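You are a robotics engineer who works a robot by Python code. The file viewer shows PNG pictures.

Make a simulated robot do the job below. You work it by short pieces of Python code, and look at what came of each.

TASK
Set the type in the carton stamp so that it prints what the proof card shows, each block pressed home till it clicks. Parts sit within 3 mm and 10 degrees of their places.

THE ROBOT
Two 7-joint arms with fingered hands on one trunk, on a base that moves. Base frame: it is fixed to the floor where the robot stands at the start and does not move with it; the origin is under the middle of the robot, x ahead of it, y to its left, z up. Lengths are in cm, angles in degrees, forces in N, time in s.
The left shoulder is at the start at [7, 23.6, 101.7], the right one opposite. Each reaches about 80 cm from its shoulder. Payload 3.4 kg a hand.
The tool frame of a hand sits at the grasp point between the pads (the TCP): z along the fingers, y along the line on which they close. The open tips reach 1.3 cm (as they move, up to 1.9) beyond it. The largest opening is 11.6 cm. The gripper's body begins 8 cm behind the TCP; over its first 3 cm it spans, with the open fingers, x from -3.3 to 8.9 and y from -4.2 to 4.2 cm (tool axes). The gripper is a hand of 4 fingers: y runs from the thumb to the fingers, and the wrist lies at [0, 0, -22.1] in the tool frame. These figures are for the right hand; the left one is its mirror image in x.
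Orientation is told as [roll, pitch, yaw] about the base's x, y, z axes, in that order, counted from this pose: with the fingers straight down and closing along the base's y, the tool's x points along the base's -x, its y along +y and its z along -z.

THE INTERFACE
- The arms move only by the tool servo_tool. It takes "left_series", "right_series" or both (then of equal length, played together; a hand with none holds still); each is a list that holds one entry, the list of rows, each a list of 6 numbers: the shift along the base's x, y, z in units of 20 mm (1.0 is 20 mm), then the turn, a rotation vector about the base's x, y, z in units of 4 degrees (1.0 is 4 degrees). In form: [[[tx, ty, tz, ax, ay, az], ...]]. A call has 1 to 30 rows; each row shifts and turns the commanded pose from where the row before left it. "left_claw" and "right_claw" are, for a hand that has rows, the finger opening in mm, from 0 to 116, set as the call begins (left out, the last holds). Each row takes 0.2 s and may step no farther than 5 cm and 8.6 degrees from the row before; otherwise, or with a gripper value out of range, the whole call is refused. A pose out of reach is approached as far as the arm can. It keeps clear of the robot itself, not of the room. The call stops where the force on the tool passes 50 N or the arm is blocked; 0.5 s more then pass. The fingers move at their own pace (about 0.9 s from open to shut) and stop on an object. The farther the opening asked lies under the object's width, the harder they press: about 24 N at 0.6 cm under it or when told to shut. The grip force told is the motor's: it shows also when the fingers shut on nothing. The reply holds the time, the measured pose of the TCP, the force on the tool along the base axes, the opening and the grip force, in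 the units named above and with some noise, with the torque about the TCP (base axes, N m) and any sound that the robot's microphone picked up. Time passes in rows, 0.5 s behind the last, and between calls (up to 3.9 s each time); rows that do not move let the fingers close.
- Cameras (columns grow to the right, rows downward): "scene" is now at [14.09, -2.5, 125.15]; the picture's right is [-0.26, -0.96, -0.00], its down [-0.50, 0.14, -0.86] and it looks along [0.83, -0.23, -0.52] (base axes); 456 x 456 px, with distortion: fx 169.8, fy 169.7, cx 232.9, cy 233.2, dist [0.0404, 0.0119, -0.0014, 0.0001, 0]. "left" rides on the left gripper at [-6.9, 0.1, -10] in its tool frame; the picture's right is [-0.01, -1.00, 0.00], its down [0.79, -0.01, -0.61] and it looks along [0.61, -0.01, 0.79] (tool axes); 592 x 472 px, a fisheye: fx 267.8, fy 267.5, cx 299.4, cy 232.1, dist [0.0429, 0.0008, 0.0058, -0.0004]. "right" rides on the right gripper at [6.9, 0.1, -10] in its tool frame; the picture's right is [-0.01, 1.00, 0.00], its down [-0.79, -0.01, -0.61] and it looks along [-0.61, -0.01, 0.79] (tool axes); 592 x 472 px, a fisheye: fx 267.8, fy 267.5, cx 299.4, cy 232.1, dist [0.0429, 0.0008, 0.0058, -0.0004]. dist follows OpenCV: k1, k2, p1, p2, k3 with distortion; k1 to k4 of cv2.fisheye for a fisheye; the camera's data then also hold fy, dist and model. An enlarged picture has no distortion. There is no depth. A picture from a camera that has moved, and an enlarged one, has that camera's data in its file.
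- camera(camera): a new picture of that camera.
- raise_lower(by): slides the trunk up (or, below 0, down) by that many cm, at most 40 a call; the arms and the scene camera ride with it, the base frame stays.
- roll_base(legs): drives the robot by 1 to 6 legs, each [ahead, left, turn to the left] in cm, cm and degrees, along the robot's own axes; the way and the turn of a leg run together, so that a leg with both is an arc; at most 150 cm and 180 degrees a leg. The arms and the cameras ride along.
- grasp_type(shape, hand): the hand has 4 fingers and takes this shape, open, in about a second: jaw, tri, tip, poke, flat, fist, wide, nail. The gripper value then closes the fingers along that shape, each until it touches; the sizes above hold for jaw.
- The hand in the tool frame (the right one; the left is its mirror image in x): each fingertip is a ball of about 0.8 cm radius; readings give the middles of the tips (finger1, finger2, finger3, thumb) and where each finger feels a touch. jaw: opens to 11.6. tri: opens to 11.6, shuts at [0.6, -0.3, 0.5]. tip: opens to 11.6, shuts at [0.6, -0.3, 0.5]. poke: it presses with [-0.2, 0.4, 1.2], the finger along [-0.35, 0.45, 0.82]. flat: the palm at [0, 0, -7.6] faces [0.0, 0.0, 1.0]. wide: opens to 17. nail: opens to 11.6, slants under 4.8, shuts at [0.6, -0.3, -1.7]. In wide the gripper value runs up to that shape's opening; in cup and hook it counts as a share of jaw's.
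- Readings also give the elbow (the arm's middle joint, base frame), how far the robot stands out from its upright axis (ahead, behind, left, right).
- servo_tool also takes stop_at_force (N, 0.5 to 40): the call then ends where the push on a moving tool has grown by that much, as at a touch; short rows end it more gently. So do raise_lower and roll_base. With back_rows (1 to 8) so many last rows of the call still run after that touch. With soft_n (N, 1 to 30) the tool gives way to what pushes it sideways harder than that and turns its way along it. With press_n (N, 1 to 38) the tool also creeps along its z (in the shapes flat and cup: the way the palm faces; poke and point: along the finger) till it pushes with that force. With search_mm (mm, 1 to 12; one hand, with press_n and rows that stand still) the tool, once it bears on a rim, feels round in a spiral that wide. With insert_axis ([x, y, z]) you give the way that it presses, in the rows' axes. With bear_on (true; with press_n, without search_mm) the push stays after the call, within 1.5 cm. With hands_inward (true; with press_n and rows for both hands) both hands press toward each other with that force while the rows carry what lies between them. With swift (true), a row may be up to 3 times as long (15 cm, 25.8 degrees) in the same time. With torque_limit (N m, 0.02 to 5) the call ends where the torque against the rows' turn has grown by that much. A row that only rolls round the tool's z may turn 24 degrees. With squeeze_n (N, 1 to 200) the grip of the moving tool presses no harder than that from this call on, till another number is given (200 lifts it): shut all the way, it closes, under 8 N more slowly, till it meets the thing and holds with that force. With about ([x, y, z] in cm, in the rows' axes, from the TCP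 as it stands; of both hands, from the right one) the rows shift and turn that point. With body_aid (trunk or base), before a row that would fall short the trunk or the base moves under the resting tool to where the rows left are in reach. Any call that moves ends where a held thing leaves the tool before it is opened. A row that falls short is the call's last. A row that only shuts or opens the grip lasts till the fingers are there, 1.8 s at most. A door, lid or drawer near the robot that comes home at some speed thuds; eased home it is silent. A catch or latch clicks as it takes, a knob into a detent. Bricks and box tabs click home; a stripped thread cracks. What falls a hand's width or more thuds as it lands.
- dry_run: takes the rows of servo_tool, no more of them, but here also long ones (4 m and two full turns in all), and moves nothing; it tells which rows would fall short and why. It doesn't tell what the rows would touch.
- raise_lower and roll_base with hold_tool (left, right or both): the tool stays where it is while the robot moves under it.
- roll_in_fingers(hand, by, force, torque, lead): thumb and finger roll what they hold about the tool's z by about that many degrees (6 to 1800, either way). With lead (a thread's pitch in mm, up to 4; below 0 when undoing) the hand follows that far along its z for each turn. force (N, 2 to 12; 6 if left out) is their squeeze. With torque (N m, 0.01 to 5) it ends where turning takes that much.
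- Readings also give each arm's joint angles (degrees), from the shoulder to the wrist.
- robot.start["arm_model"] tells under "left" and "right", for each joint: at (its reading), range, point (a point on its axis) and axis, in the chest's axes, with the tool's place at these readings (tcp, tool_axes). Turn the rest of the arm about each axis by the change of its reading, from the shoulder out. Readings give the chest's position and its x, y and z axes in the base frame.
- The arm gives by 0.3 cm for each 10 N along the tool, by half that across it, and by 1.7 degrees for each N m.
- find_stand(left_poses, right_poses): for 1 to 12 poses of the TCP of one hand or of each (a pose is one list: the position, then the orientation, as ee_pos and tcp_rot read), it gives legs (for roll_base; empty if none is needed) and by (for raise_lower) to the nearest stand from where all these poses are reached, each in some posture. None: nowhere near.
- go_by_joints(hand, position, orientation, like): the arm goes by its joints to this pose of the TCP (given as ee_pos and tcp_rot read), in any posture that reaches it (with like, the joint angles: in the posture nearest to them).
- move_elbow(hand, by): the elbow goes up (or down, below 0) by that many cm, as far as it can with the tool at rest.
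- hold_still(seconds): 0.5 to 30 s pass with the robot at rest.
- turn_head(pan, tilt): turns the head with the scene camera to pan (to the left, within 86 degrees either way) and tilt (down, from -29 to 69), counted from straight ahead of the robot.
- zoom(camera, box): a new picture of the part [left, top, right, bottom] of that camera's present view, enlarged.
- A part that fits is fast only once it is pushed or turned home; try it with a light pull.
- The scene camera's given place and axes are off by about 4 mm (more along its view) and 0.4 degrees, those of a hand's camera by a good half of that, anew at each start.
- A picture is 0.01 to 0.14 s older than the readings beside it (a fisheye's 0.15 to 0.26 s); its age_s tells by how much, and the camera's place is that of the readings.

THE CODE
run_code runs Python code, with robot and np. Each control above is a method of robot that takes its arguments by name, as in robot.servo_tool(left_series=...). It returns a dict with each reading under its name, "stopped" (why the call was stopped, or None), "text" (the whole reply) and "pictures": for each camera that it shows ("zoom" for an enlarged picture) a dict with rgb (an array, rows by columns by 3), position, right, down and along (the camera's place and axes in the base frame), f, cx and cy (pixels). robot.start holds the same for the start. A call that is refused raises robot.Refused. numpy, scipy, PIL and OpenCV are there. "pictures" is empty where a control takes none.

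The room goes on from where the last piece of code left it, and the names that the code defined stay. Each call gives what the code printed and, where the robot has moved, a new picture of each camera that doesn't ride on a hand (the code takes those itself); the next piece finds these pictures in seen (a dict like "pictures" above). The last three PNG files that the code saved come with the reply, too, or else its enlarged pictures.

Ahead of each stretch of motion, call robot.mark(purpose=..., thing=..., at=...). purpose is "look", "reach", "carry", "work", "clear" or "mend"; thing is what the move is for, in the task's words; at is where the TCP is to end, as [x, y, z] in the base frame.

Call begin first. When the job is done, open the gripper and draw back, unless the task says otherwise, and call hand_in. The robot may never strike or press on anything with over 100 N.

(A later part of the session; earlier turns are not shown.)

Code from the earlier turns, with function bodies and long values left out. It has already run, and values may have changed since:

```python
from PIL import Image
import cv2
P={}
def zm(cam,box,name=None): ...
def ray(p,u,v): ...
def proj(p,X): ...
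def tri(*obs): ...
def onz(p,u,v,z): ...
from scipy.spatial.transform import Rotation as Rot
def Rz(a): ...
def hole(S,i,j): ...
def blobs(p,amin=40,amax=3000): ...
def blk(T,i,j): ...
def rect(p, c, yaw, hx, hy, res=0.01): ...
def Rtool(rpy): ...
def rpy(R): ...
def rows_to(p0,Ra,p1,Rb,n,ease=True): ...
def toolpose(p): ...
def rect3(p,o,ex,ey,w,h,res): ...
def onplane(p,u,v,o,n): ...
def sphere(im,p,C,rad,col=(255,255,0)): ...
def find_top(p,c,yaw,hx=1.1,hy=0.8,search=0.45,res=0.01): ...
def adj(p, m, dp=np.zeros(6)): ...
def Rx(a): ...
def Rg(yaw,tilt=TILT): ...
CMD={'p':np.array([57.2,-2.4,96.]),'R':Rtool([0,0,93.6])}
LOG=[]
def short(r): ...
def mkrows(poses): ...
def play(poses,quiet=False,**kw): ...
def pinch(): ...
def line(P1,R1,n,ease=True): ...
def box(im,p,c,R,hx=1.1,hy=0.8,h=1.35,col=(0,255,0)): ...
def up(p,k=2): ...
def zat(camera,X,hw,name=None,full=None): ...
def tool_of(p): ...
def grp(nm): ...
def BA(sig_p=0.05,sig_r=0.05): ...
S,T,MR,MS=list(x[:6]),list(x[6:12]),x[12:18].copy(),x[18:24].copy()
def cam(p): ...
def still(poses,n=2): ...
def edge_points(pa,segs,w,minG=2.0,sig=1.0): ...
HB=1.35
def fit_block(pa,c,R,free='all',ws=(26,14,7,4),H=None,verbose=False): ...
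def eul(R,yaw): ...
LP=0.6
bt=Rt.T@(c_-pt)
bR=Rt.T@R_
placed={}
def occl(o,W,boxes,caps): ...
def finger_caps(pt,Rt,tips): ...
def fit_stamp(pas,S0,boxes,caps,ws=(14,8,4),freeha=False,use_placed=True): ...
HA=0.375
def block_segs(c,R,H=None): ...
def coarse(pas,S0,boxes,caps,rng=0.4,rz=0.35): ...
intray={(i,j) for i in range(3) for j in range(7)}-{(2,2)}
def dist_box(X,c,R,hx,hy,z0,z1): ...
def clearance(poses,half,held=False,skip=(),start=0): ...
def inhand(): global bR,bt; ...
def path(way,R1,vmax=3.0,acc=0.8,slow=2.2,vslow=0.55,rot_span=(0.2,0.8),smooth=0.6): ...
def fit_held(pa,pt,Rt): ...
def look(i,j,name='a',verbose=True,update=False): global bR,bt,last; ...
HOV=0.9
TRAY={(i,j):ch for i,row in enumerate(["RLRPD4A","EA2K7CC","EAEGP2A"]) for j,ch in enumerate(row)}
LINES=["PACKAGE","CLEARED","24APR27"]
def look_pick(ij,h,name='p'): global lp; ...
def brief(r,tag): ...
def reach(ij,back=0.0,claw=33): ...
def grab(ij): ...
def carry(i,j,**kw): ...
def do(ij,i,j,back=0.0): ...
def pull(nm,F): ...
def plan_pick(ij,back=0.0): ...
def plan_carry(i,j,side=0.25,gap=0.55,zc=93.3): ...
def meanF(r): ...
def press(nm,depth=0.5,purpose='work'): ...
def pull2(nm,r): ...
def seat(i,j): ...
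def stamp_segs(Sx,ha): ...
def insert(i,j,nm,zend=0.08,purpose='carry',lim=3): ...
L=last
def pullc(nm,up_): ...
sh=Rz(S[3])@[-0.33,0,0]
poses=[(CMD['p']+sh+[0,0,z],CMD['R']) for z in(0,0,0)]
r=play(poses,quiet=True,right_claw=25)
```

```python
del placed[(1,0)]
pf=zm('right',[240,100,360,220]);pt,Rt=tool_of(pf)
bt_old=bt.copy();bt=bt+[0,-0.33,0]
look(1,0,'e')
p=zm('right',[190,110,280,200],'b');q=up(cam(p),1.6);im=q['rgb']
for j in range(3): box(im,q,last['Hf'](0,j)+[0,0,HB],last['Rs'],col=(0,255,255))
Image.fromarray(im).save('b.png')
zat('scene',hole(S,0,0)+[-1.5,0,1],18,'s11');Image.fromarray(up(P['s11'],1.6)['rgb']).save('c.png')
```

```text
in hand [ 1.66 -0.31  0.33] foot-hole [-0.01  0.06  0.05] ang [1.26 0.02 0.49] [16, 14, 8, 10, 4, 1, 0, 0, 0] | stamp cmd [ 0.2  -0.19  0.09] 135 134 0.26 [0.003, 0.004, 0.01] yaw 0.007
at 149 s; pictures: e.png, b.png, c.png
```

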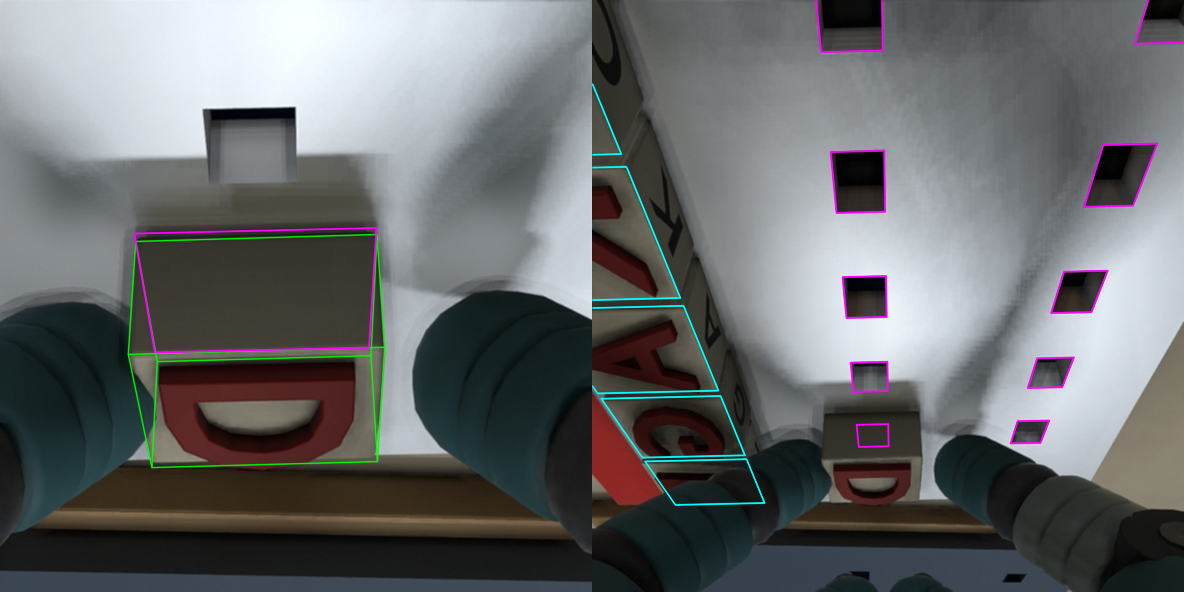

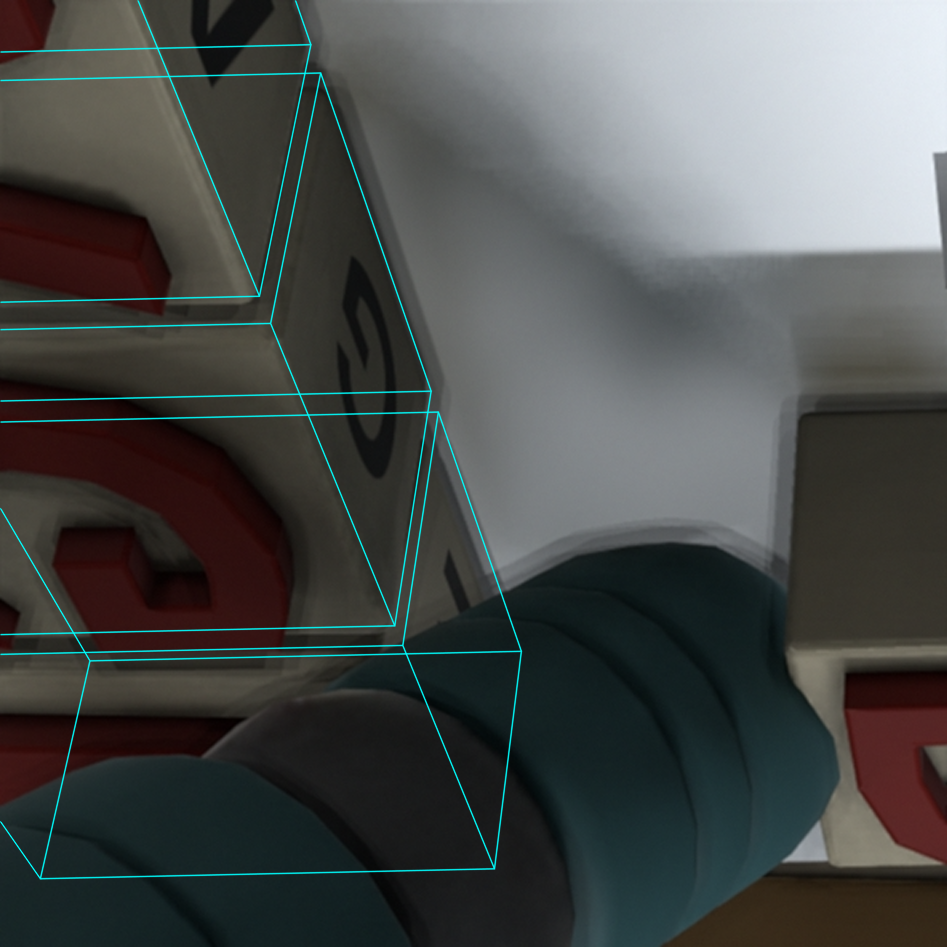

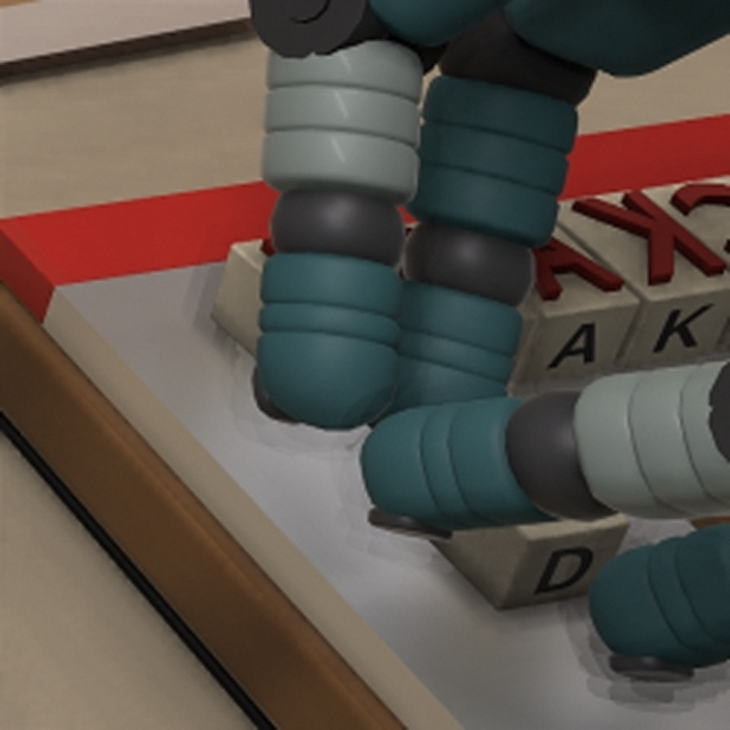

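```python
Hf,Rs=last['Hf'],last['Rs']
pz=cam(zm('right',[225,125,275,175]));pd=cam(zm('right',[255,125,325,195]))
o=(Hf(0,0)+Hf(0,1))/2+Rs@[-1.1,0,0.6]
im=rect3(cam(p),o,-Rs[:,1],-Rs[:,2],2.6,1.1,0.004);im=np.clip(im.astype(float)*1.8,0,255).astype(np.uint8)
for z in(0,HB): cv2.line(im,(0,int((1.1+0.6-z)/0.004)),(1300,int((1.1+0.6-z)/0.004)),(0,255,255),1)
Image.fromarray(im).save('a.png')
o=Hf(1,0)+Rs@[0,-0.8,0.6]
im=rect3(pd,o,-Rs[:,0],-Rs[:,2],1.5,1.1,0.004);im=np.clip(im.astype(float)*1.5,0,255).astype(np.uint8)
for z in(0,HB): cv2.line(im,(0,int((1.1+0.6-z)/0.004)),(1300,int((1.1+0.6-z)/0.004)),(0,255,255),1)
for xx in(-1.1,1.1): cv2.line(im,(int((1.5+xx)/0.004),0),(int((1.5+xx)/0.004),600),(0,255,255),1)
Image.fromarray(im).save('b.png')
im=rect(cam(p),(Hf(0,0)+Hf(0,1))/2+[0,0,HB],S[3],1.6,2.6,0.004);im=np.clip(im.astype(float)*1.8,0,255).astype(np.uint8)
for yy in(-1.66,-.06,.06,1.66,1.78):cv2.line(im,(int((2.6+yy)/0.004),0),(int((2.6+yy)/0.004),800),(0,255,255),1)
cv2.line(im,(0,int(2.7/0.004)),(1300,int(2.7/0.004)),(0,255,255),1)
Image.fromarray(im).save('c.png')
```

```text
at 149 s; pictures: a.png, b.png, c.png
```

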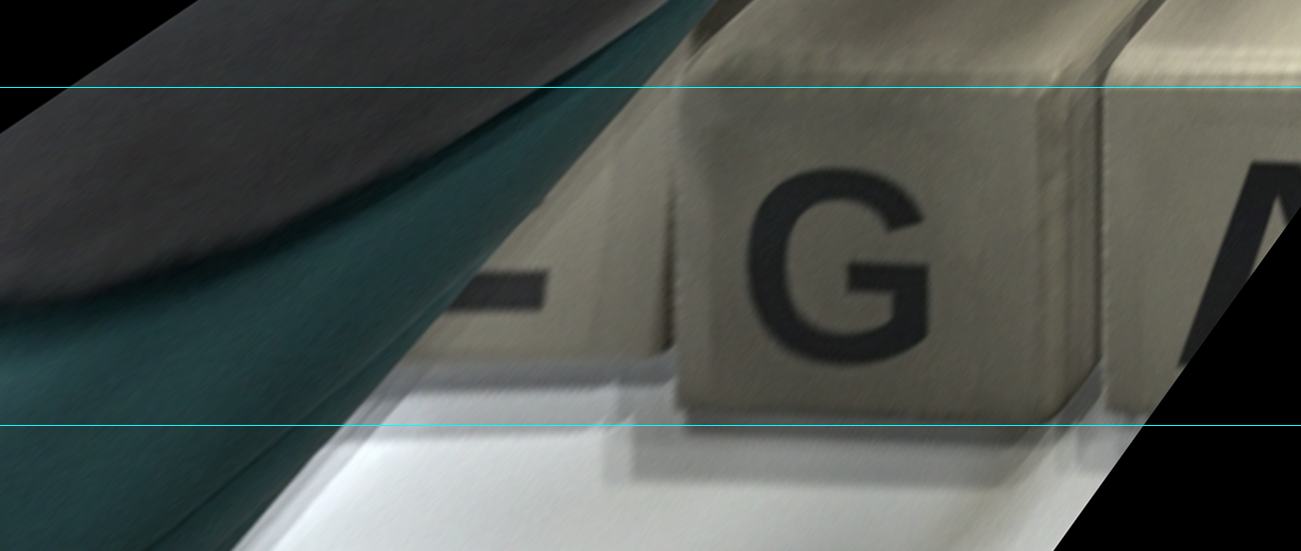

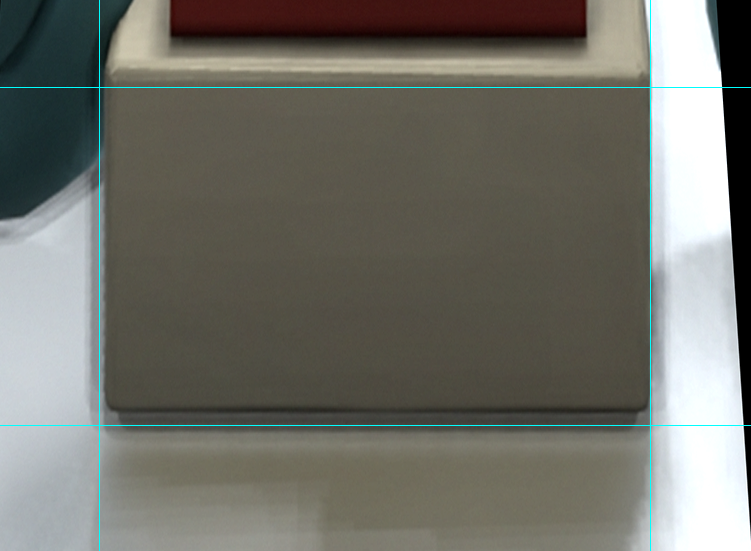

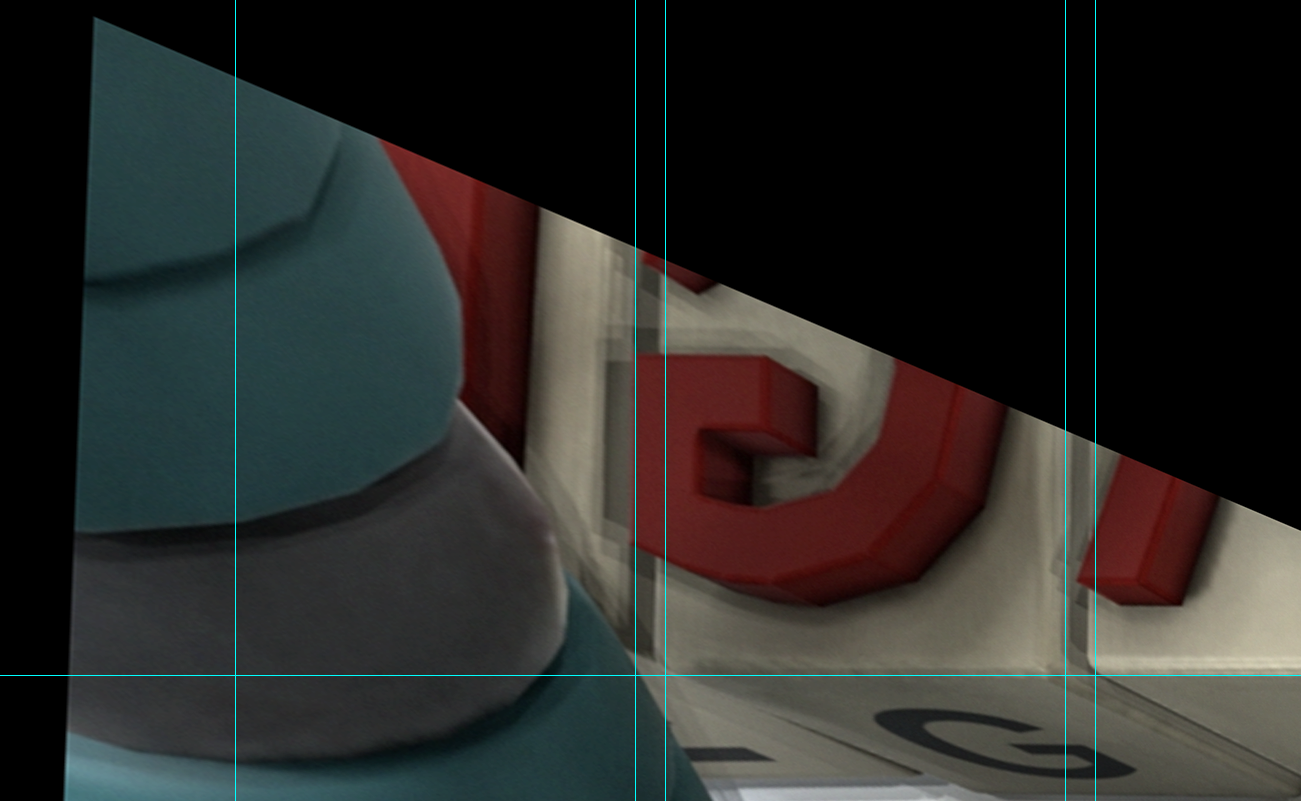

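```python
placed[(1,0)]='D';bt=bt_old
ex=Rz(S[3])[:,0];ez=np.array([0,0,1.])
poses=[(CMD['p']+ex*a+ez*b,CMD['R']) for a,b in((.07,.06),(.15,.25),(.25,.7),(.33,1.4),(.4,1.9))]
robot.mark(purpose="clear",thing="type block D",at=poses[-1][0].tolist())
r=play(poses,quiet=True);brief(r,'rise')
SOFF=np.array([0.22,-0.17,0.12])
tg=hole(S,0,0)+SOFF+[0,0,HB+0.2+1.0+0.5]
poses=still(line(tg,Rg(S[3]),4),3)
robot.mark(purpose="mend",thing="type block E",at=poses[-1][0].tolist())
r=play(poses,quiet=True,right_claw=0,squeeze_n=12);brief(r,'over');print(r['right_fingertips'])
def look2(name='e',i0=1):
    global last2
    pf=zm('right',[240,80,360,200]);pw=zm('right',[200,0,440,240] if i0==0 else ([180,0,420,240] if i0==1 else [160,0,400,240]));pt,Rt=tool_of(pf);pa=cam(pf)
    caps=finger_caps(pt,Rt,LOG[-1][1]['right_fingertips'])
    S1=coarse([cam(pw)],S,[],caps);Hf,Rs,inf2=fit_stamp([cam(pw),pa],S1,[],caps,ws=(10,6,4))
    print('stamp cmd',CMD['p']-(pt-Hf(1,3))-np.array(S[:3]),inf2['n'],inf2['good'],inf2['rms'],'yaw',inf2['q'][3])
    ims=[]
    for q in(pa,cam(pw)):
        im=q['rgb'].copy()
        for a_ in range(3):
            for b_ in range(7):
                if (Hf(a_,b_)-q['position'])@q['along']<2.5:continue
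                if (a_,b_) in placed: box(im,q,Hf(a_,b_)+[0,0,HB],Rs,1.1,.8,0,(0,255,255))
                else: box(im,q,Hf(a_,b_),Rs,HA,HA,0,(255,0,255))
        ims.append(im)
    Image.fromarray(np.hstack(ims)).save(name+'.png');last2=dict(Hf=Hf,Rs=Rs,pt=pt,Rt=Rt,pf=pf,pw=pw,inf2=inf2);return last2
L=look2('e',0);tp=np.array(r['right_fingertips']);mid=L['pt']+L['Rt']@((tp[0]+tp[3])/2);print('tips over E top',L['Rs'].T@(mid-L['Hf'](0,0))-[0,0,HB])
zat('scene',hole(S,0,0)+[-1.5,0,1],18,'s12');Image.fromarray(up(P['s12'],1.6)['rgb']).save('c.png')
```

```text
[rise] t=150.6 F=[1.0, -0.3, -0.2] w=2.51 grip=0.0 stop=None []
[over] t=152.7 F=[0.4, -0.2, 0.0] w=0.01 grip=12.1 stop=None ['right_mean force: [0.14, 0.14, 0.02]']
[[1.87, 0.47, 0.48], [-1.9, 0.54, 0.43], [-1.92, -0.49, 0.34], [1.93, -0.62, 0.36]]
stamp cmd [ 0.22 -0.31  0.24] 86 78 0.26 yaw 0.081
tips over E top [0.11 0.12 1.71]
at 153 s; pictures: scene, e.png, c.png
```

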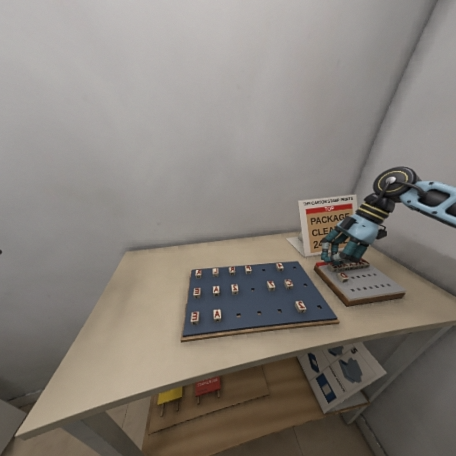

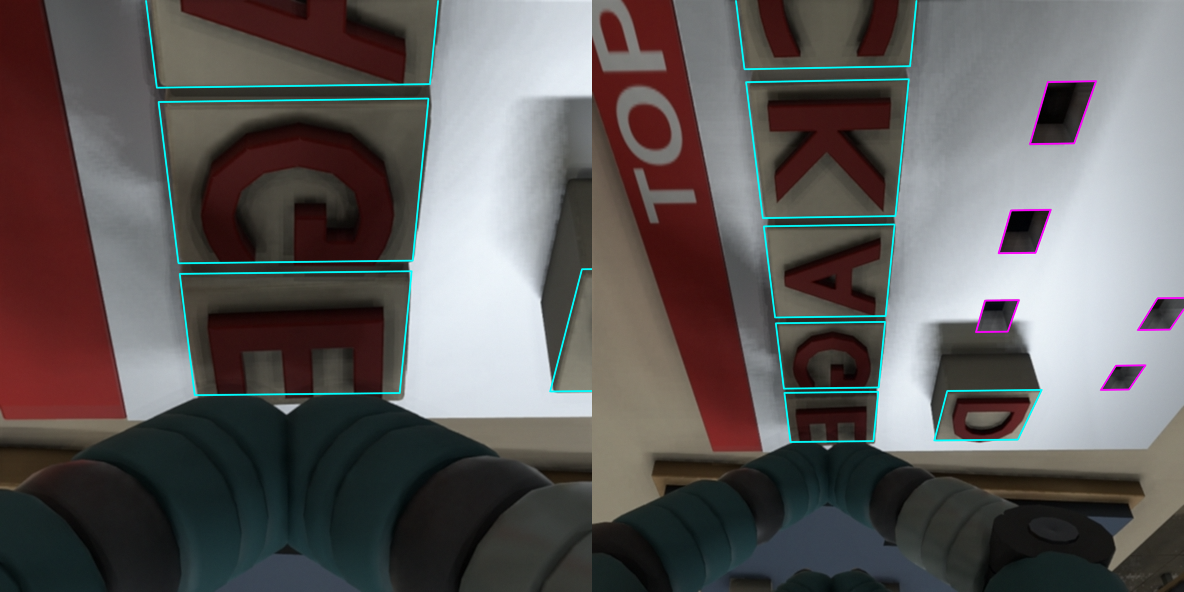

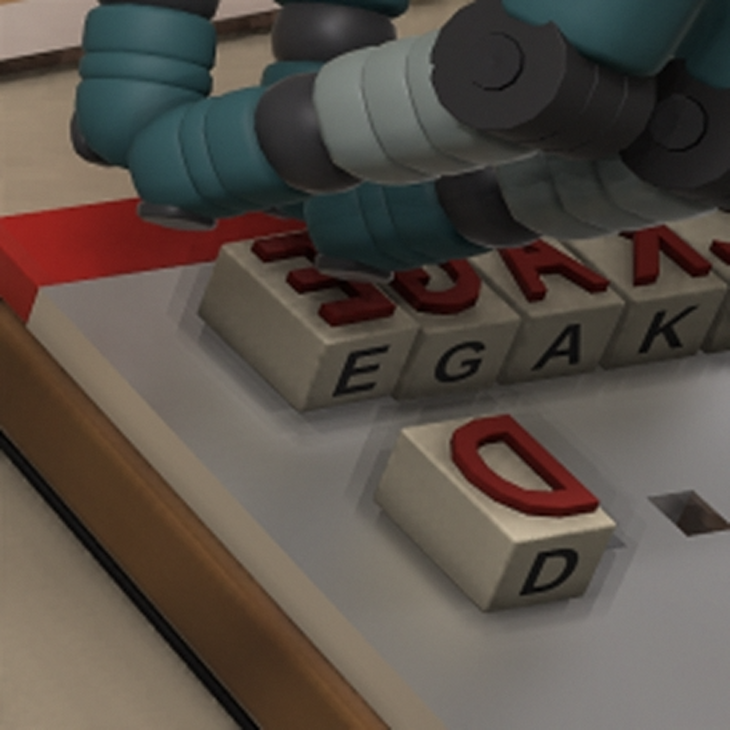

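```python
dxy=L['Rs']@np.array([-0.11,-0.12,0]);p_before=CMD['p'].copy()
poses=[(CMD['p']+dxy+[0,0,-z],CMD['R']) for z in(0.2,0.4,0.52,0.64,0.76,0.88,1.0,1.1,1.2,1.3)]
robot.mark(purpose="mend",thing="type block E",at=poses[-1][0].tolist())
rows=mkrows(poses);r=robot.servo_tool(right_series=[rows],stop_at_force=7);LOG.append((None,r));short(r);print(r['text'][-600:])
L=look2('e',0);tp=np.array(r['right_fingertips']);mid=L['pt']+L['Rt']@((tp[0]+tp[3])/2);print('tips over E top',L['Rs'].T@(mid-L['Hf'](0,0))-[0,0,HB]);print(p_before)
```

```text
time 154.6 | ee_pos [69.61, -30.68, 92.8] | tcp_rot [0.0, -24.8, 98.2] | ft_force [-0.2, -0.2, 2.2] | torque [-0.03, -0.04, -0.04] | width 0.01 | finger_force 11.5 | fingertips [[1.87, 0.47, 0.48], [-1.9, 0.54, 0.43], [-1.92, -0.49, 0.34], [1.93, -0.62, 0.36]] | stopped stopped in row 7 (right hand): the force on the tool changed by as much as was asked; the commanded pose now lies on the row's line, as far along as the tool got ['heard: snap', "stopped in row 7 (right hand): the force on the tool changed by as much as was asked; the commanded pose now lies on the row's line, as far along as the tool got"]
5.6, 101.2, 47.7, 88.7, -56.5, 95.6, 14.9]
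right_elbow: [41.99, -47.09, 106.59]
right joints allow a turn about the tool's z of: [160.0, -180.0]
trunk travel left (down, up): [-52.3, 41.7]
robot x, y, heading: [18.59, -0.93, 12.0]
stands out: [50.2, 26.3, 50.8, 56.7]
chest position: [18.82, -0.95, 101.56]
chest axes: [[0.9773, 0.2117, -0.0018], [-0.2117, 0.9773, 0.0002], [0.0018, 0.0002, 1.0]]
head pan, tilt: [-15.3, 31.0]
heard: snap
stopped in row 7 (right hand): the force on the tool changed by as much as was asked; the commanded pose now lies on the row's line, as far along as the tool got
stamp cmd [ 0.33 -0.12  0.71] 94 83 0.32 yaw 0.033
tips over E top [-0.03 -0.04  1.23]
[ 69.91 -30.74  93.41]
at 155 s; pictures: scene, e.png
```

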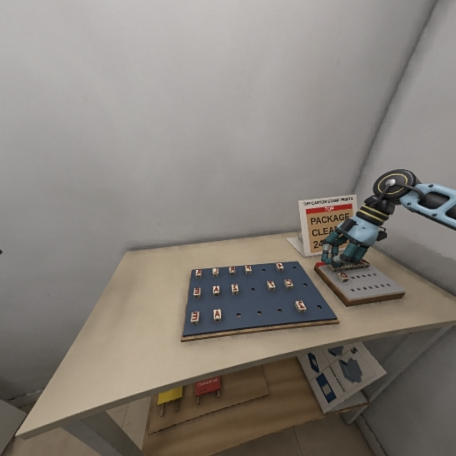

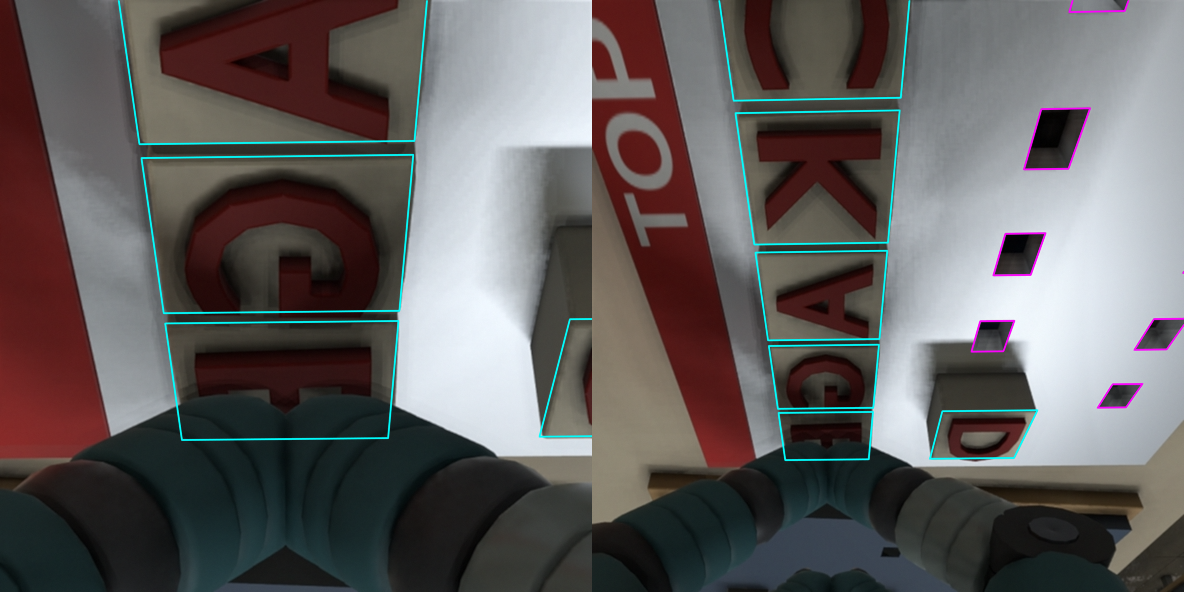

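```python
CMD['p']=p_before+dxy+[0,0,-0.56]
WANT=np.array([-0.02,0.0,0.17]);TOFF=np.array([0.23,-0.24,0.0])
def reach(ij,claw=33):
    nm="type block "+TRAY[ij];p0=pinch();g=blk(T,*ij)+TOFF+[0,0,HOV-WANT[2]]
    w1=p0+[0,0,0.9];w1[2]=max(w1[2],93.0)
    poses=still(path([w1,g+[0,0,2.9],g],Rg(T[3]),slow=1.0,vslow=0.6,smooth=0.5),3)
    cl_=clearance(poses,2.45,start=1);assert cl_[0]>0.2,cl_
    dr=robot.dry_run(right_series=[mkrows(poses)])['text'];assert dr.startswith('every row'),dr
    robot.mark(purpose="reach",thing=nm,at=poses[-1][0].tolist())
    r=play(poses,quiet=True,right_claw=claw,squeeze_n=16);brief(r,'reach');assert not r['stopped']
    look_pick(ij,WANT[2]-HOV)
def grab(ij):
    nm="type block "+TRAY[ij]
    assert lp['sc']>50 and np.abs(lp['rel'][:2]).max()<0.5 and abs(lp['rel'][2]-(WANT[2]-HOV))<0.35 and np.abs(lp['ang']).max()<5,'pick fit'
    dl=Rz(T[3])@(lp['rel']-WANT);poses=[(CMD['p']+dl*[a,a,b],CMD['R']) for a,b in((.7,.35),(1,.8),(1,1))]
    robot.mark(purpose="reach",thing=nm,at=poses[-1][0].tolist())
    r=play(poses,quiet=True);brief(r,'down');assert not r['stopped'] and abs(r['right_ft_force'][2])<5
    r=play([poses[-1]],quiet=True,right_claw=15);brief(r,'close')
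    intray.discard(ij);im,inf=inhand();Image.fromarray(np.hstack([lp['im'],im])).save('p.png')
    print('h',round(hgrip(),2));assert np.abs(bt-[1.8,0.03,0.28]).max()<0.27 and inf['good']>50 and hgrip()>0.03,'grip'
def hgrip(): return float(-((bt[0]-1.85)*np.sin(np.radians(25))+(bt[2]-0.48)*np.cos(np.radians(25))))
def inhand():
    global bt,bR
    pf=zm('right',[240,110,360,230]);pt,Rt=tool_of(pf);pa=cam(pf);bt=np.array([1.8,0.03,0.28]);bR=Rg(0).T
    c_,R_,H_,inf=fit_held(pa,pt,Rt);bt=Rt.T@(c_-pt);bR=Rt.T@R_
    print('in hand',bt,'ang',Rot.from_matrix(Rg(0)@bR).as_rotvec(degrees=True),inf['per'],inf['rms'])
    im=pa['rgb'].copy();box(im,pa,c_,R_);return im,inf
reach((2,0));grab((2,0));carry(1,1);print('h',hgrip())
```

```text
[reach] t=159.5 F=[-0.2, -0.4, -0.2] w=3.25 grip=0.0 stop=None ['right_mean force: [-0.21, 0.12, 0.03]']
block-pinch [ 0.09 -0.09 -0.75] ang [-0.57  0.15  0.33] [20, 13, 10, 9, 24, 3, 3, 3, 3] tray cmd [ 0.33 -0.32 -0.02]
[down] t=160.6 F=[-0.3, 0.1, -0.2] w=3.25 grip=0.0 stop=None []
[close] t=162.0 F=[-0.3, -1.1, 0.3] w=1.77 grip=11.9 stop=None ['right_mean force: [-0.02, 0.25, -0.33]', 'right_touch: [[1.92, 1.03, 0.42], -, -, [1.94, -1.1, 0.39]]']
in hand [1.79 0.01 0.17] ang [-0.75 -0.93 -0.48] [20, 13, 10, 10, 0, 2, 0, 1, 0] 0.3
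h 0.3
(0.37, ('S', (0, 1)), 22)
[carry] t=167.9 F=[-0.5, -0.4, -0.3] w=1.64 grip=4.2 stop=None ['right_mean force: [-0.41, 0.16, -0.13]', 'right_touch: [[1.91, 1.11, 0.36], -, -, [1.87, -1.07, 0.45]]']
in hand [1.79 0.01 0.25] foot-hole [-0.05 -0.16  1.04] ang [0.37 0.59 0.34] [13, 11, 10, 10, 18, 2, 0, 2, 0] | stamp cmd [ 0.26 -0.21  0.17] 150 146 0.28 [0.003, 0.005, 0.01] yaw 0.023
h 0.23755812226723394
at 168 s; pictures: scene, p.png, h.png
```

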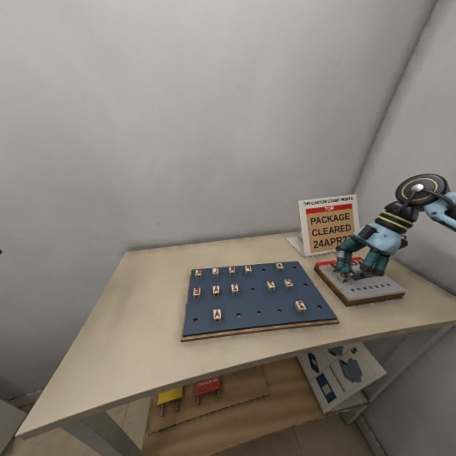

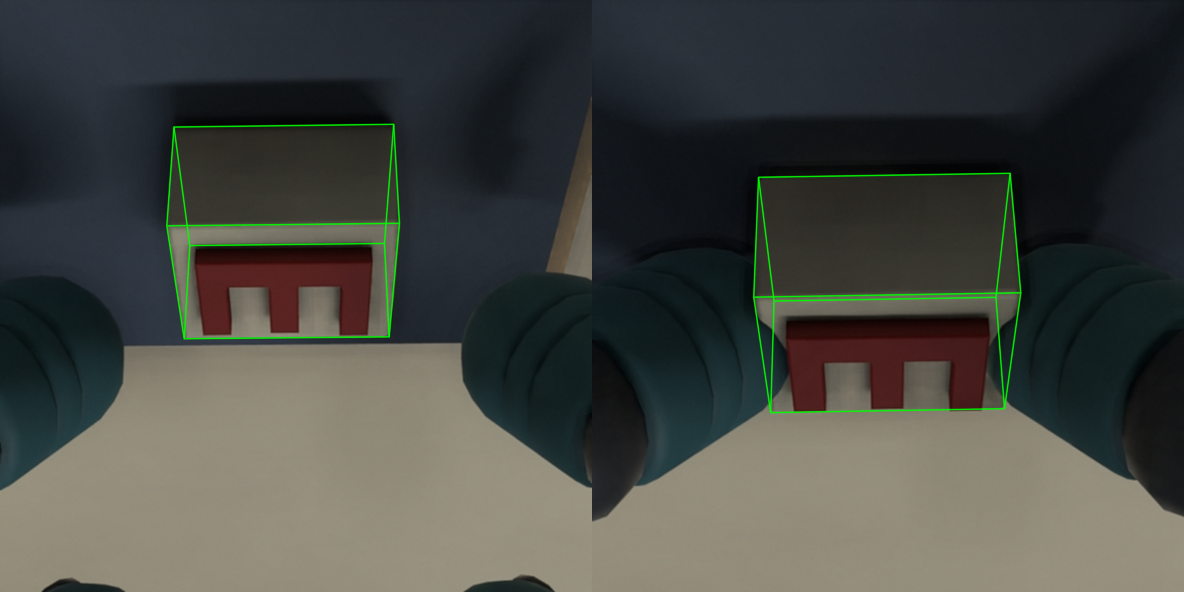

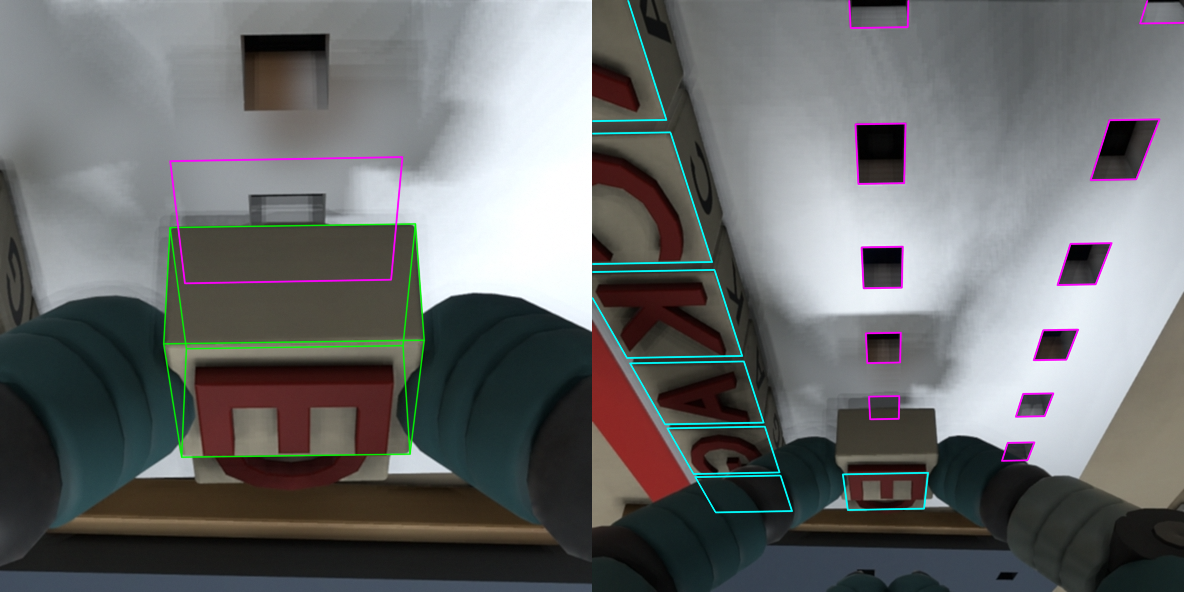

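```python
def insert2(i,j,nm,zend):
    L=last;peg=L['c']-L['R'][:,2]*(HB+LP*0.8);e=peg-L['Hf'](i,j);dxy=-e*[1,1,0]+L['Rs']@[-0.01,-0.01,0];h=L['e'][2]
    zs=[h-0.08,h-0.2,0.64,zend+0.1,zend];zs[1]=max(zs[1],0.8);zs[0]=max(zs[0],zs[1])
    poses=[(CMD['p']+dxy*k+[0,0,z-h],CMD['R']) for k,z in zip([.7,1,1,1,1],zs)]
    robot.mark(purpose="carry",thing="type block "+nm,at=poses[-1][0].tolist())
    r=play(poses,quiet=True,stop_at_force=3);brief(r,'insert');return r
r=insert2(1,1,'E',0.36);look(1,1,'h');
```

```text
[insert] t=169.5 F=[1.0, -0.1, -0.1] w=1.54 grip=4.3 stop=None ['right_touch: [[1.93, 1.05, 0.43], -, -, [1.93, -1.09, 0.35]]']
in hand [1.79 0.02 0.23] foot-hole [ 0.01 -0.    0.44] ang [1.73 0.66 0.29] [20, 10, 10, 10, 21, 2, 0, 2, 0] | stamp cmd [ 0.23 -0.2   0.1 ] 149 143 0.31 [0.003, 0.006, 0.01] yaw 0.014
at 170 s; pictures: scene, h.png
```

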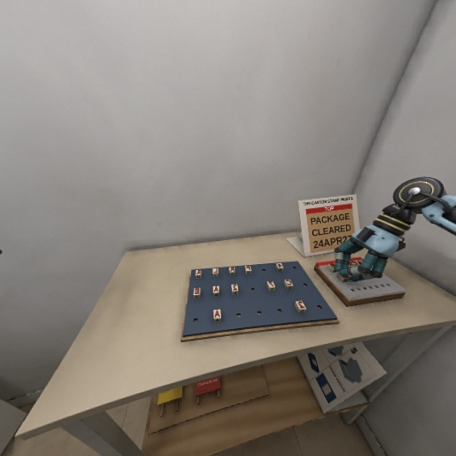

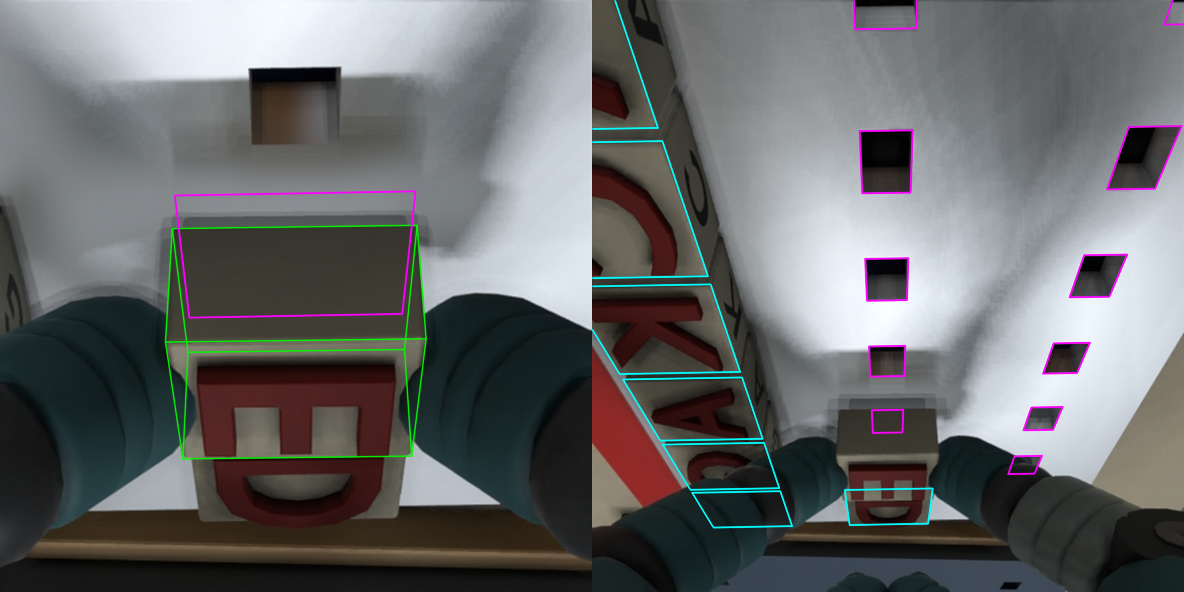

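```python
def release(i,j,nm):
    global bt
    L=last;ex=L['Rs'][:,0];ez=np.array([0,0,1.]);foot=L['e'][2]-0.05
    # tool shift that puts the shut tips over the block, 1.8 above its seated top
    goal=L['Hf'](i,j)+[0,0,HB+1.8]-(L['pt']+L['Rt']@[1.9,-0.07,0.42]);goal[2]+=0.05
    hz=goal*[1,1,0]
    offs=[-0.08*ex,-0.09*ex+0.01*ez,-0.08*ex+0.25*ez,0.5*hz+0.85*ez,hz+(goal[2]-0.2)*ez,goal]
    poses=[(CMD['p']+o,CMD['R']) for o in offs]
    robot.mark(purpose="clear",thing="type block "+nm,at=poses[-1][0].tolist())
    r=play(poses,quiet=True,right_claw=23);brief(r,'release');return r
def look_set(i,j,name='e'):
    """block resting in its socket, hand above it"""
    global ls
    pf=zm('right',[240,70,360,190]);pw=zm('right',[180,0,420,240] if i==1 else [160,0,400,240]);pt,Rt=tool_of(pf);pa=cam(pf)
    caps=finger_caps(pt,Rt,LOG[-1][1]['right_fingertips']);had=placed.pop((i,j),None)
    bx=[(hole(S,i,j),Rz(S[3]),1.35,1.05,0,HB+.6)]
    S1=coarse([cam(pw)],S,bx,caps);Hf,Rs,inf2=fit_stamp([cam(pw),pa],S1,bx,caps,ws=(10,6,4));best=None
    if had:placed[(i,j)]=had
    for dz in(0.05,0.2,0.35):
        try:o=fit_block(pa,Hf(i,j)+[0,0,HB+dz],Rs,ws=(10,6,4))
        except Exception:continue
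        per=o[3]['per'];sc=2*per[0]+per[1]+per[2]+per[3]+0.3*per[4]+sum(per[5:])
        if best is None or sc>best[0]+2:best=(sc,o)
    c_,R_,H_,inf=best[1];e=Rs.T@(c_-R_[:,2]*HB-Hf(i,j));ang=Rot.from_matrix(Rs.T@R_).as_rotvec(degrees=True)
    mid=pt+Rt@[1.9,-0.07,0.42]
    print('resting foot-hole',e,'ang',ang,inf['per'],'| tips over top',Rs.T@(mid-Hf(i,j))-[0,0,HB],inf2['good'],inf2['rms'],'yaw',inf2['q'][3])
    im=pa['rgb'].copy();box(im,pa,c_,R_);box(im,pa,Hf(i,j),Rs,1.1,.8,0,(255,0,255))
    Image.fromarray(np.hstack([im,pw['rgb']])).save(name+'.png');ls=dict(e=e,ang=ang,Hf=Hf,Rs=Rs,pt=pt,Rt=Rt,over=Rs.T@(mid-Hf(i,j))-[0,0,HB],inf=inf);return ls
r=release(1,1,'E');look_set(1,1);
```

```text
[release] t=171.8 F=[-0.1, 0.4, -1.0] w=2.21 grip=0.0 stop=None []
resting foot-hole [-0.03  0.07  0.09] ang [-0.72  0.27 -0.78] [20, 12, 10, 10, 24, 0, 0, 0, 0] | tips over top [-0.01 -0.03  1.74] 155 0.3 yaw 0.043
at 172 s; pictures: scene, e.png
```

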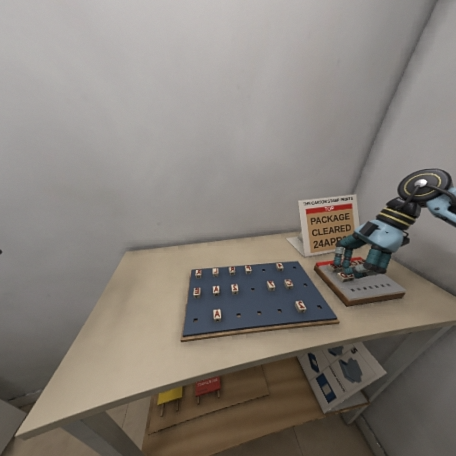

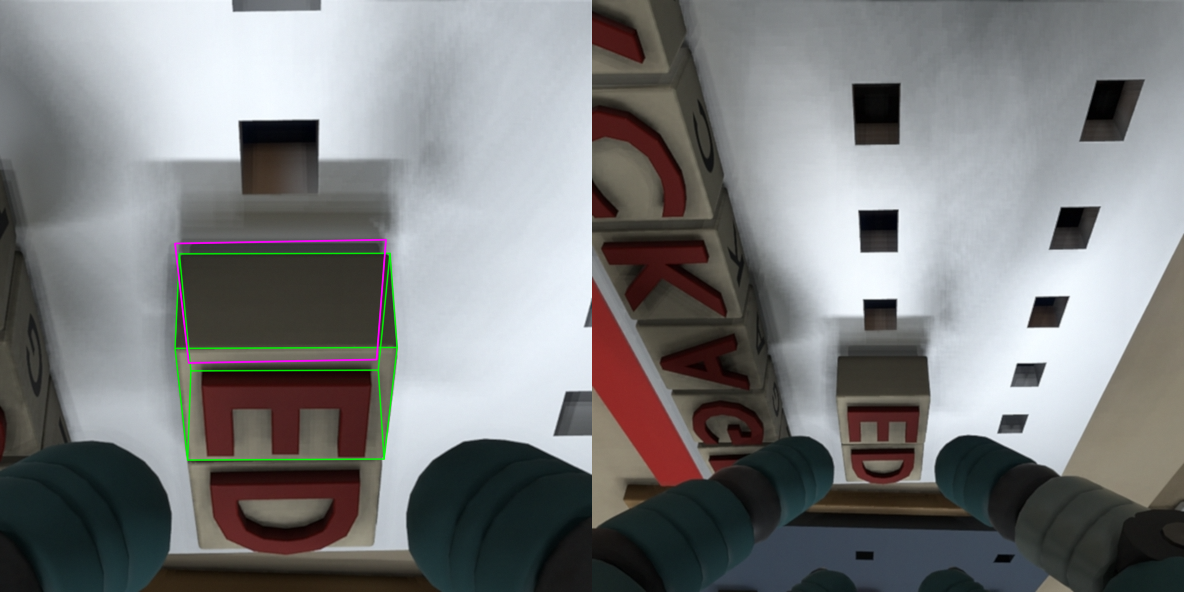

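```python
def click(i,j,nm,extra=0.0,purpose="work"):
    o=ls['over'];dxy=ls['Rs']@[-o[0],-o[1],0];h=o[2]+0.05;d=h-0.92+extra
    zs=[0.04,h-1.5,h-1.3,h-1.1,d,d,h-1.3,h-1.65]
    poses=[(CMD['p']+dxy+[0,0,-z],CMD['R']) for z in zs]
    robot.mark(purpose=purpose,thing="type block "+nm,at=poses[4][0].tolist())
    r=play(poses,quiet=True,stop_at_force=18,right_claw=0,squeeze_n=12);brief(r,'click');return r
r=click(1,1,'E');look_set(1,1);
```

```text
[click] t=174.5 F=[-0.5, 0.4, -0.9] w=0.0 grip=11.5 stop=None ['heard: snap']
resting foot-hole [-0.01  0.09  0.01] ang [ 1.37  0.15 -0.85] [18, 13, 10, 10, 2, 0, 0, 0, 0] | tips over top [ 0.06 -0.    1.57] 169 0.31 yaw 0.003
at 175 s; pictures: scene, e.png
```

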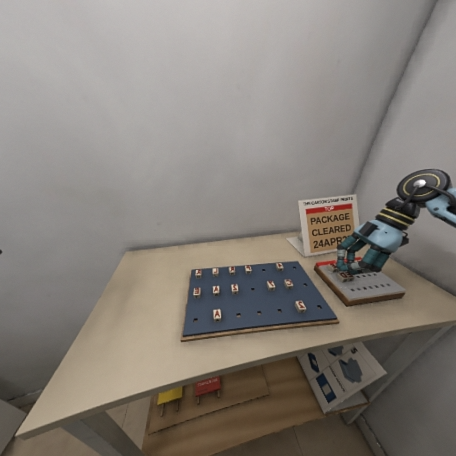

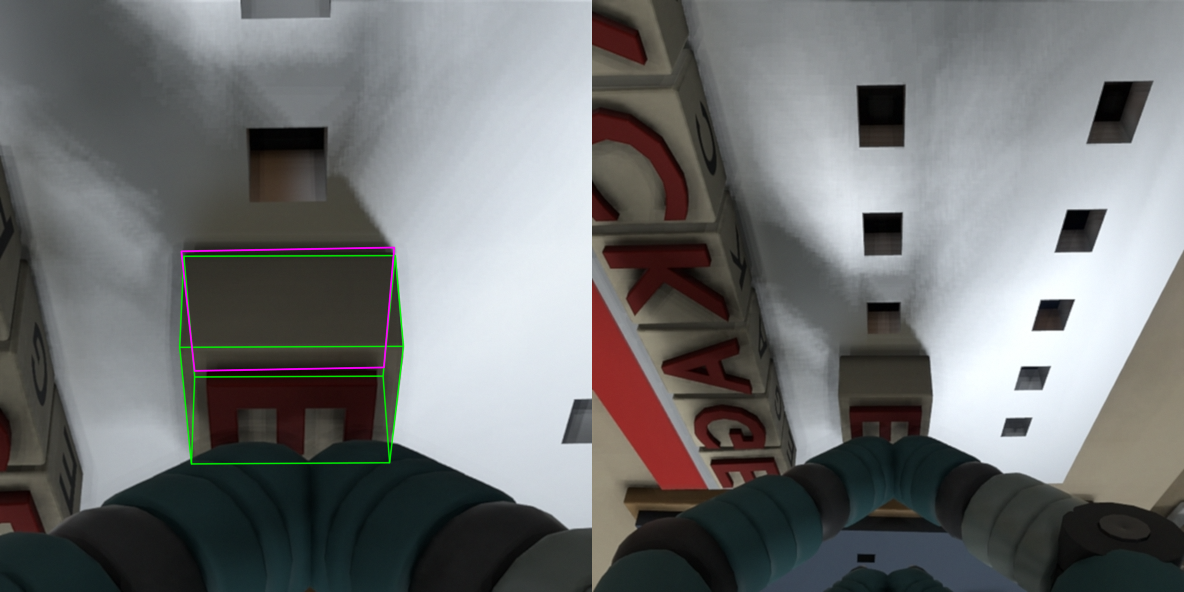

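```python
placed[(1,1)]='E';WANT=np.array([-0.02,0.0,0.13]);SOFF=np.array([0.24,-0.2,0.14]);TOFF=np.array([0.27,-0.27,0.0])
def seat2(i,j):
    nm=LINES[i][6-j];L=last
    assert L['inf2']['good']>25 and L['inf']['good']>45 and np.abs(L['ang']).max()<3.5 and np.abs(L['e'][:2]).max()<0.55 and 0.8<L['e'][2]<1.5,'hover fit'
    zend=float(np.clip(hgrip()+0.13,0.27,0.37))
    r=insert2(i,j,nm,zend);look(i,j,'h')
    assert abs(last['e'][0])<0.1 and abs(last['e'][1])<0.14 and last['e'][2]<0.48 and np.abs(last['ang']).max()<4 and not r['stopped'],'not in'
    r=release(i,j,nm);assert 'pop' not in r['text'],'pop on release'
    look_set(i,j);assert ls['e'][2]<0.2 and np.abs(ls['ang']).max()<4,'not down'
    r=click(i,j,nm);assert 'snap' in r['text'] and 'pop' not in r['text'] and not r['stopped'],'no click'
    placed[(i,j)]=nm
def do2(ij,i,j):
    assert TRAY[ij]==LINES[i][6-j] and ij in intray
    print('==',TRAY[ij],ij,'->',(i,j));reach(ij);grab(ij);carry(i,j);print('h',round(hgrip(),2));seat2(i,j)
do2((0,2),1,2)
do2((2,1),1,3)
```

```text
== R (0, 2) -> (1, 2)
[reach] t=178.8 F=[-0.3, -0.1, -0.3] w=3.34 grip=0.2 stop=None ['right_mean force: [-0.24, -0.04, 0.44]']
block-pinch [-0.04 -0.04 -0.75] ang [-0.56  0.16  0.11] [20, 13, 10, 10, 22, 3, 3, 3, 3] tray cmd [ 0.23 -0.31  0.02]
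[down] t=179.8 F=[-0.2, 0.8, 0.3] w=3.34 grip=0.1 stop=None []
[close] t=181.2 F=[0.5, 0.2, 1.3] w=1.59 grip=7.4 stop=None ['right_mean force: [0.01, -0.06, 0.09]', 'right_touch: [[1.91, 1.22, 0.4], -, -, [1.9, -1.05, 0.39]]']
in hand [1.86 0.12 0.33] ang [-0.51 -0.99 -0.53] [20, 13, 10, 10, 23, 1, 0, 1, 0] 0.3
h 0.13
(0.3, ('S', (0, 2)), 22)
[carry] t=186.5 F=[-0.6, 0.6, -0.1] w=1.67 grip=5.9 stop=None ['right_mean force: [0.01, -0.04, 0.24]', 'right_touch: [[1.82, 1.25, 0.32], -, -, [1.94, -1.02, 0.46]]']
in hand [1.87 0.11 0.41] foot-hole [ 0.09 -0.21  1.08] ang [ 0.13  0.38 -0.22] [16, 10, 9, 10, 19, 2, 0, 2, 0] | stamp cmd [ 0.15 -0.23  0.14] 159 153 0.29 [0.003, 0.005, 0.009] yaw -0.012
h 0.06
[insert] t=188.1 F=[0.2, 0.3, -0.2] w=1.51 grip=2.6 stop=None ['right_touch: [[1.91, 1.23, 0.36], -, -, [1.9, -1.01, 0.55]]']
in hand [1.86 0.08 0.4 ] foot-hole [-0.04  0.    0.26] ang [2.02 1.2  0.75] [20, 14, 10, 10, 19, 1, 0, 1, 1] | stamp cmd [ 0.19 -0.19  0.15] 153 141 0.3 [0.003, 0.005, 0.009] yaw 0.043
[release] t=190.3 F=[0.8, 0.2, -0.9] w=2.19 grip=0.1 stop=None []
resting foot-hole [-0.04  0.07  0.08] ang [-0.7   0.37  0.41] [20, 13, 10, 9, 24, 0, 0, 0, 0] | tips over top [-0.07  0.06  1.83] 170 0.27 yaw 0.062
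[click] t=193.4 F=[-0.1, 0.1, -0.7] w=0.02 grip=12.4 stop=None ['heard: snap']
== A (2, 1) -> (1, 3)
[reach] t=198.1 F=[0.5, 0.0, -0.3] w=3.29 grip=0.0 stop=None ['right_mean force: [0.31, -0.16, -0.08]']
block-pinch [-0.01 -0.07 -0.82] ang [-0.63  0.1   0.2 ] [20, 13, 10, 10, 22, 3, 3, 3, 3] tray cmd [ 0.27 -0.34 -0.05]
[down] t=199.0 F=[1.1, -0.3, 0.3] w=3.29 grip=0.1 stop=None []
[close] t=200.7 F=[0.2, -0.2, -0.6] w=1.78 grip=12.4 stop=None ['right_mean force: [-0.06, 0.11, 0.19]', 'right_touch: [[1.94, 1.09, 0.39], -, -, [1.84, -1.03, 0.35]]']
in hand [1.93 0.01 0.41] ang [-6.19 -1.66 -0.49] [20, 14, 7, 10, 0, 2, 0, 2, 0] 0.44
h 0.03
(0.44, ('S', (1, 2)), 24)
[carry] t=206.3 F=[-0.3, 0.3, 0.1] w=1.54 grip=4.1 stop=None ['right_mean force: [-0.08, 0.08, 0.2]', 'right_touch: [[1.85, 1.12, 0.57], -, -, [1.77, -1.18, 0.53]]']
in hand [ 1.9  -0.01  0.36] foot-hole [-0.02 -0.14  1.31] ang [4.02 1.71 1.57] [13, 14, 9, 10, 18, 2, 1, 2, 0] | stamp cmd [ 0.24 -0.21  0.03] 154 145 0.3 [0.004, 0.006, 0.013] yaw 0.015
h 0.09
Traceback (most recent call last):
  File "code59", line 16, in <module>
    do2((2,1),1,3)
    ~~~^^^^^^^^^^^
  File "code59", line 14, in do2
    print('==',TRAY[ij],ij,'->',(i,j));reach(ij);grab(ij);carry(i,j);print('h',round(hgrip(),2));seat2(i,j)
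                                                                                                 ~~~~~^^^^^
  File "code59", line 4, in seat2
    assert L['inf2']['good']>25 and L['inf']['good']>45 and np.abs(L['ang']).max()<3.5 and np.abs(L['e'][:2]).max()<0.55 and 0.8<L['e'][2]<1.5,'hover fit'
           ^^^^^^^^^^^^^^^^^^^^^^^^^^^^^^^^^^^^^^^^^^^^^^^^^^^^^^^^^^^^^^^^^^^^^^^^^^^^^^^^^^^^^^^^^^^^^^^^^^^^^^^^^^^^^^^^^^^^^^^^^^^^^^^^^^^
AssertionError: hover fit
at 206 s; pictures: scene, e.png, p.png, h.png
```

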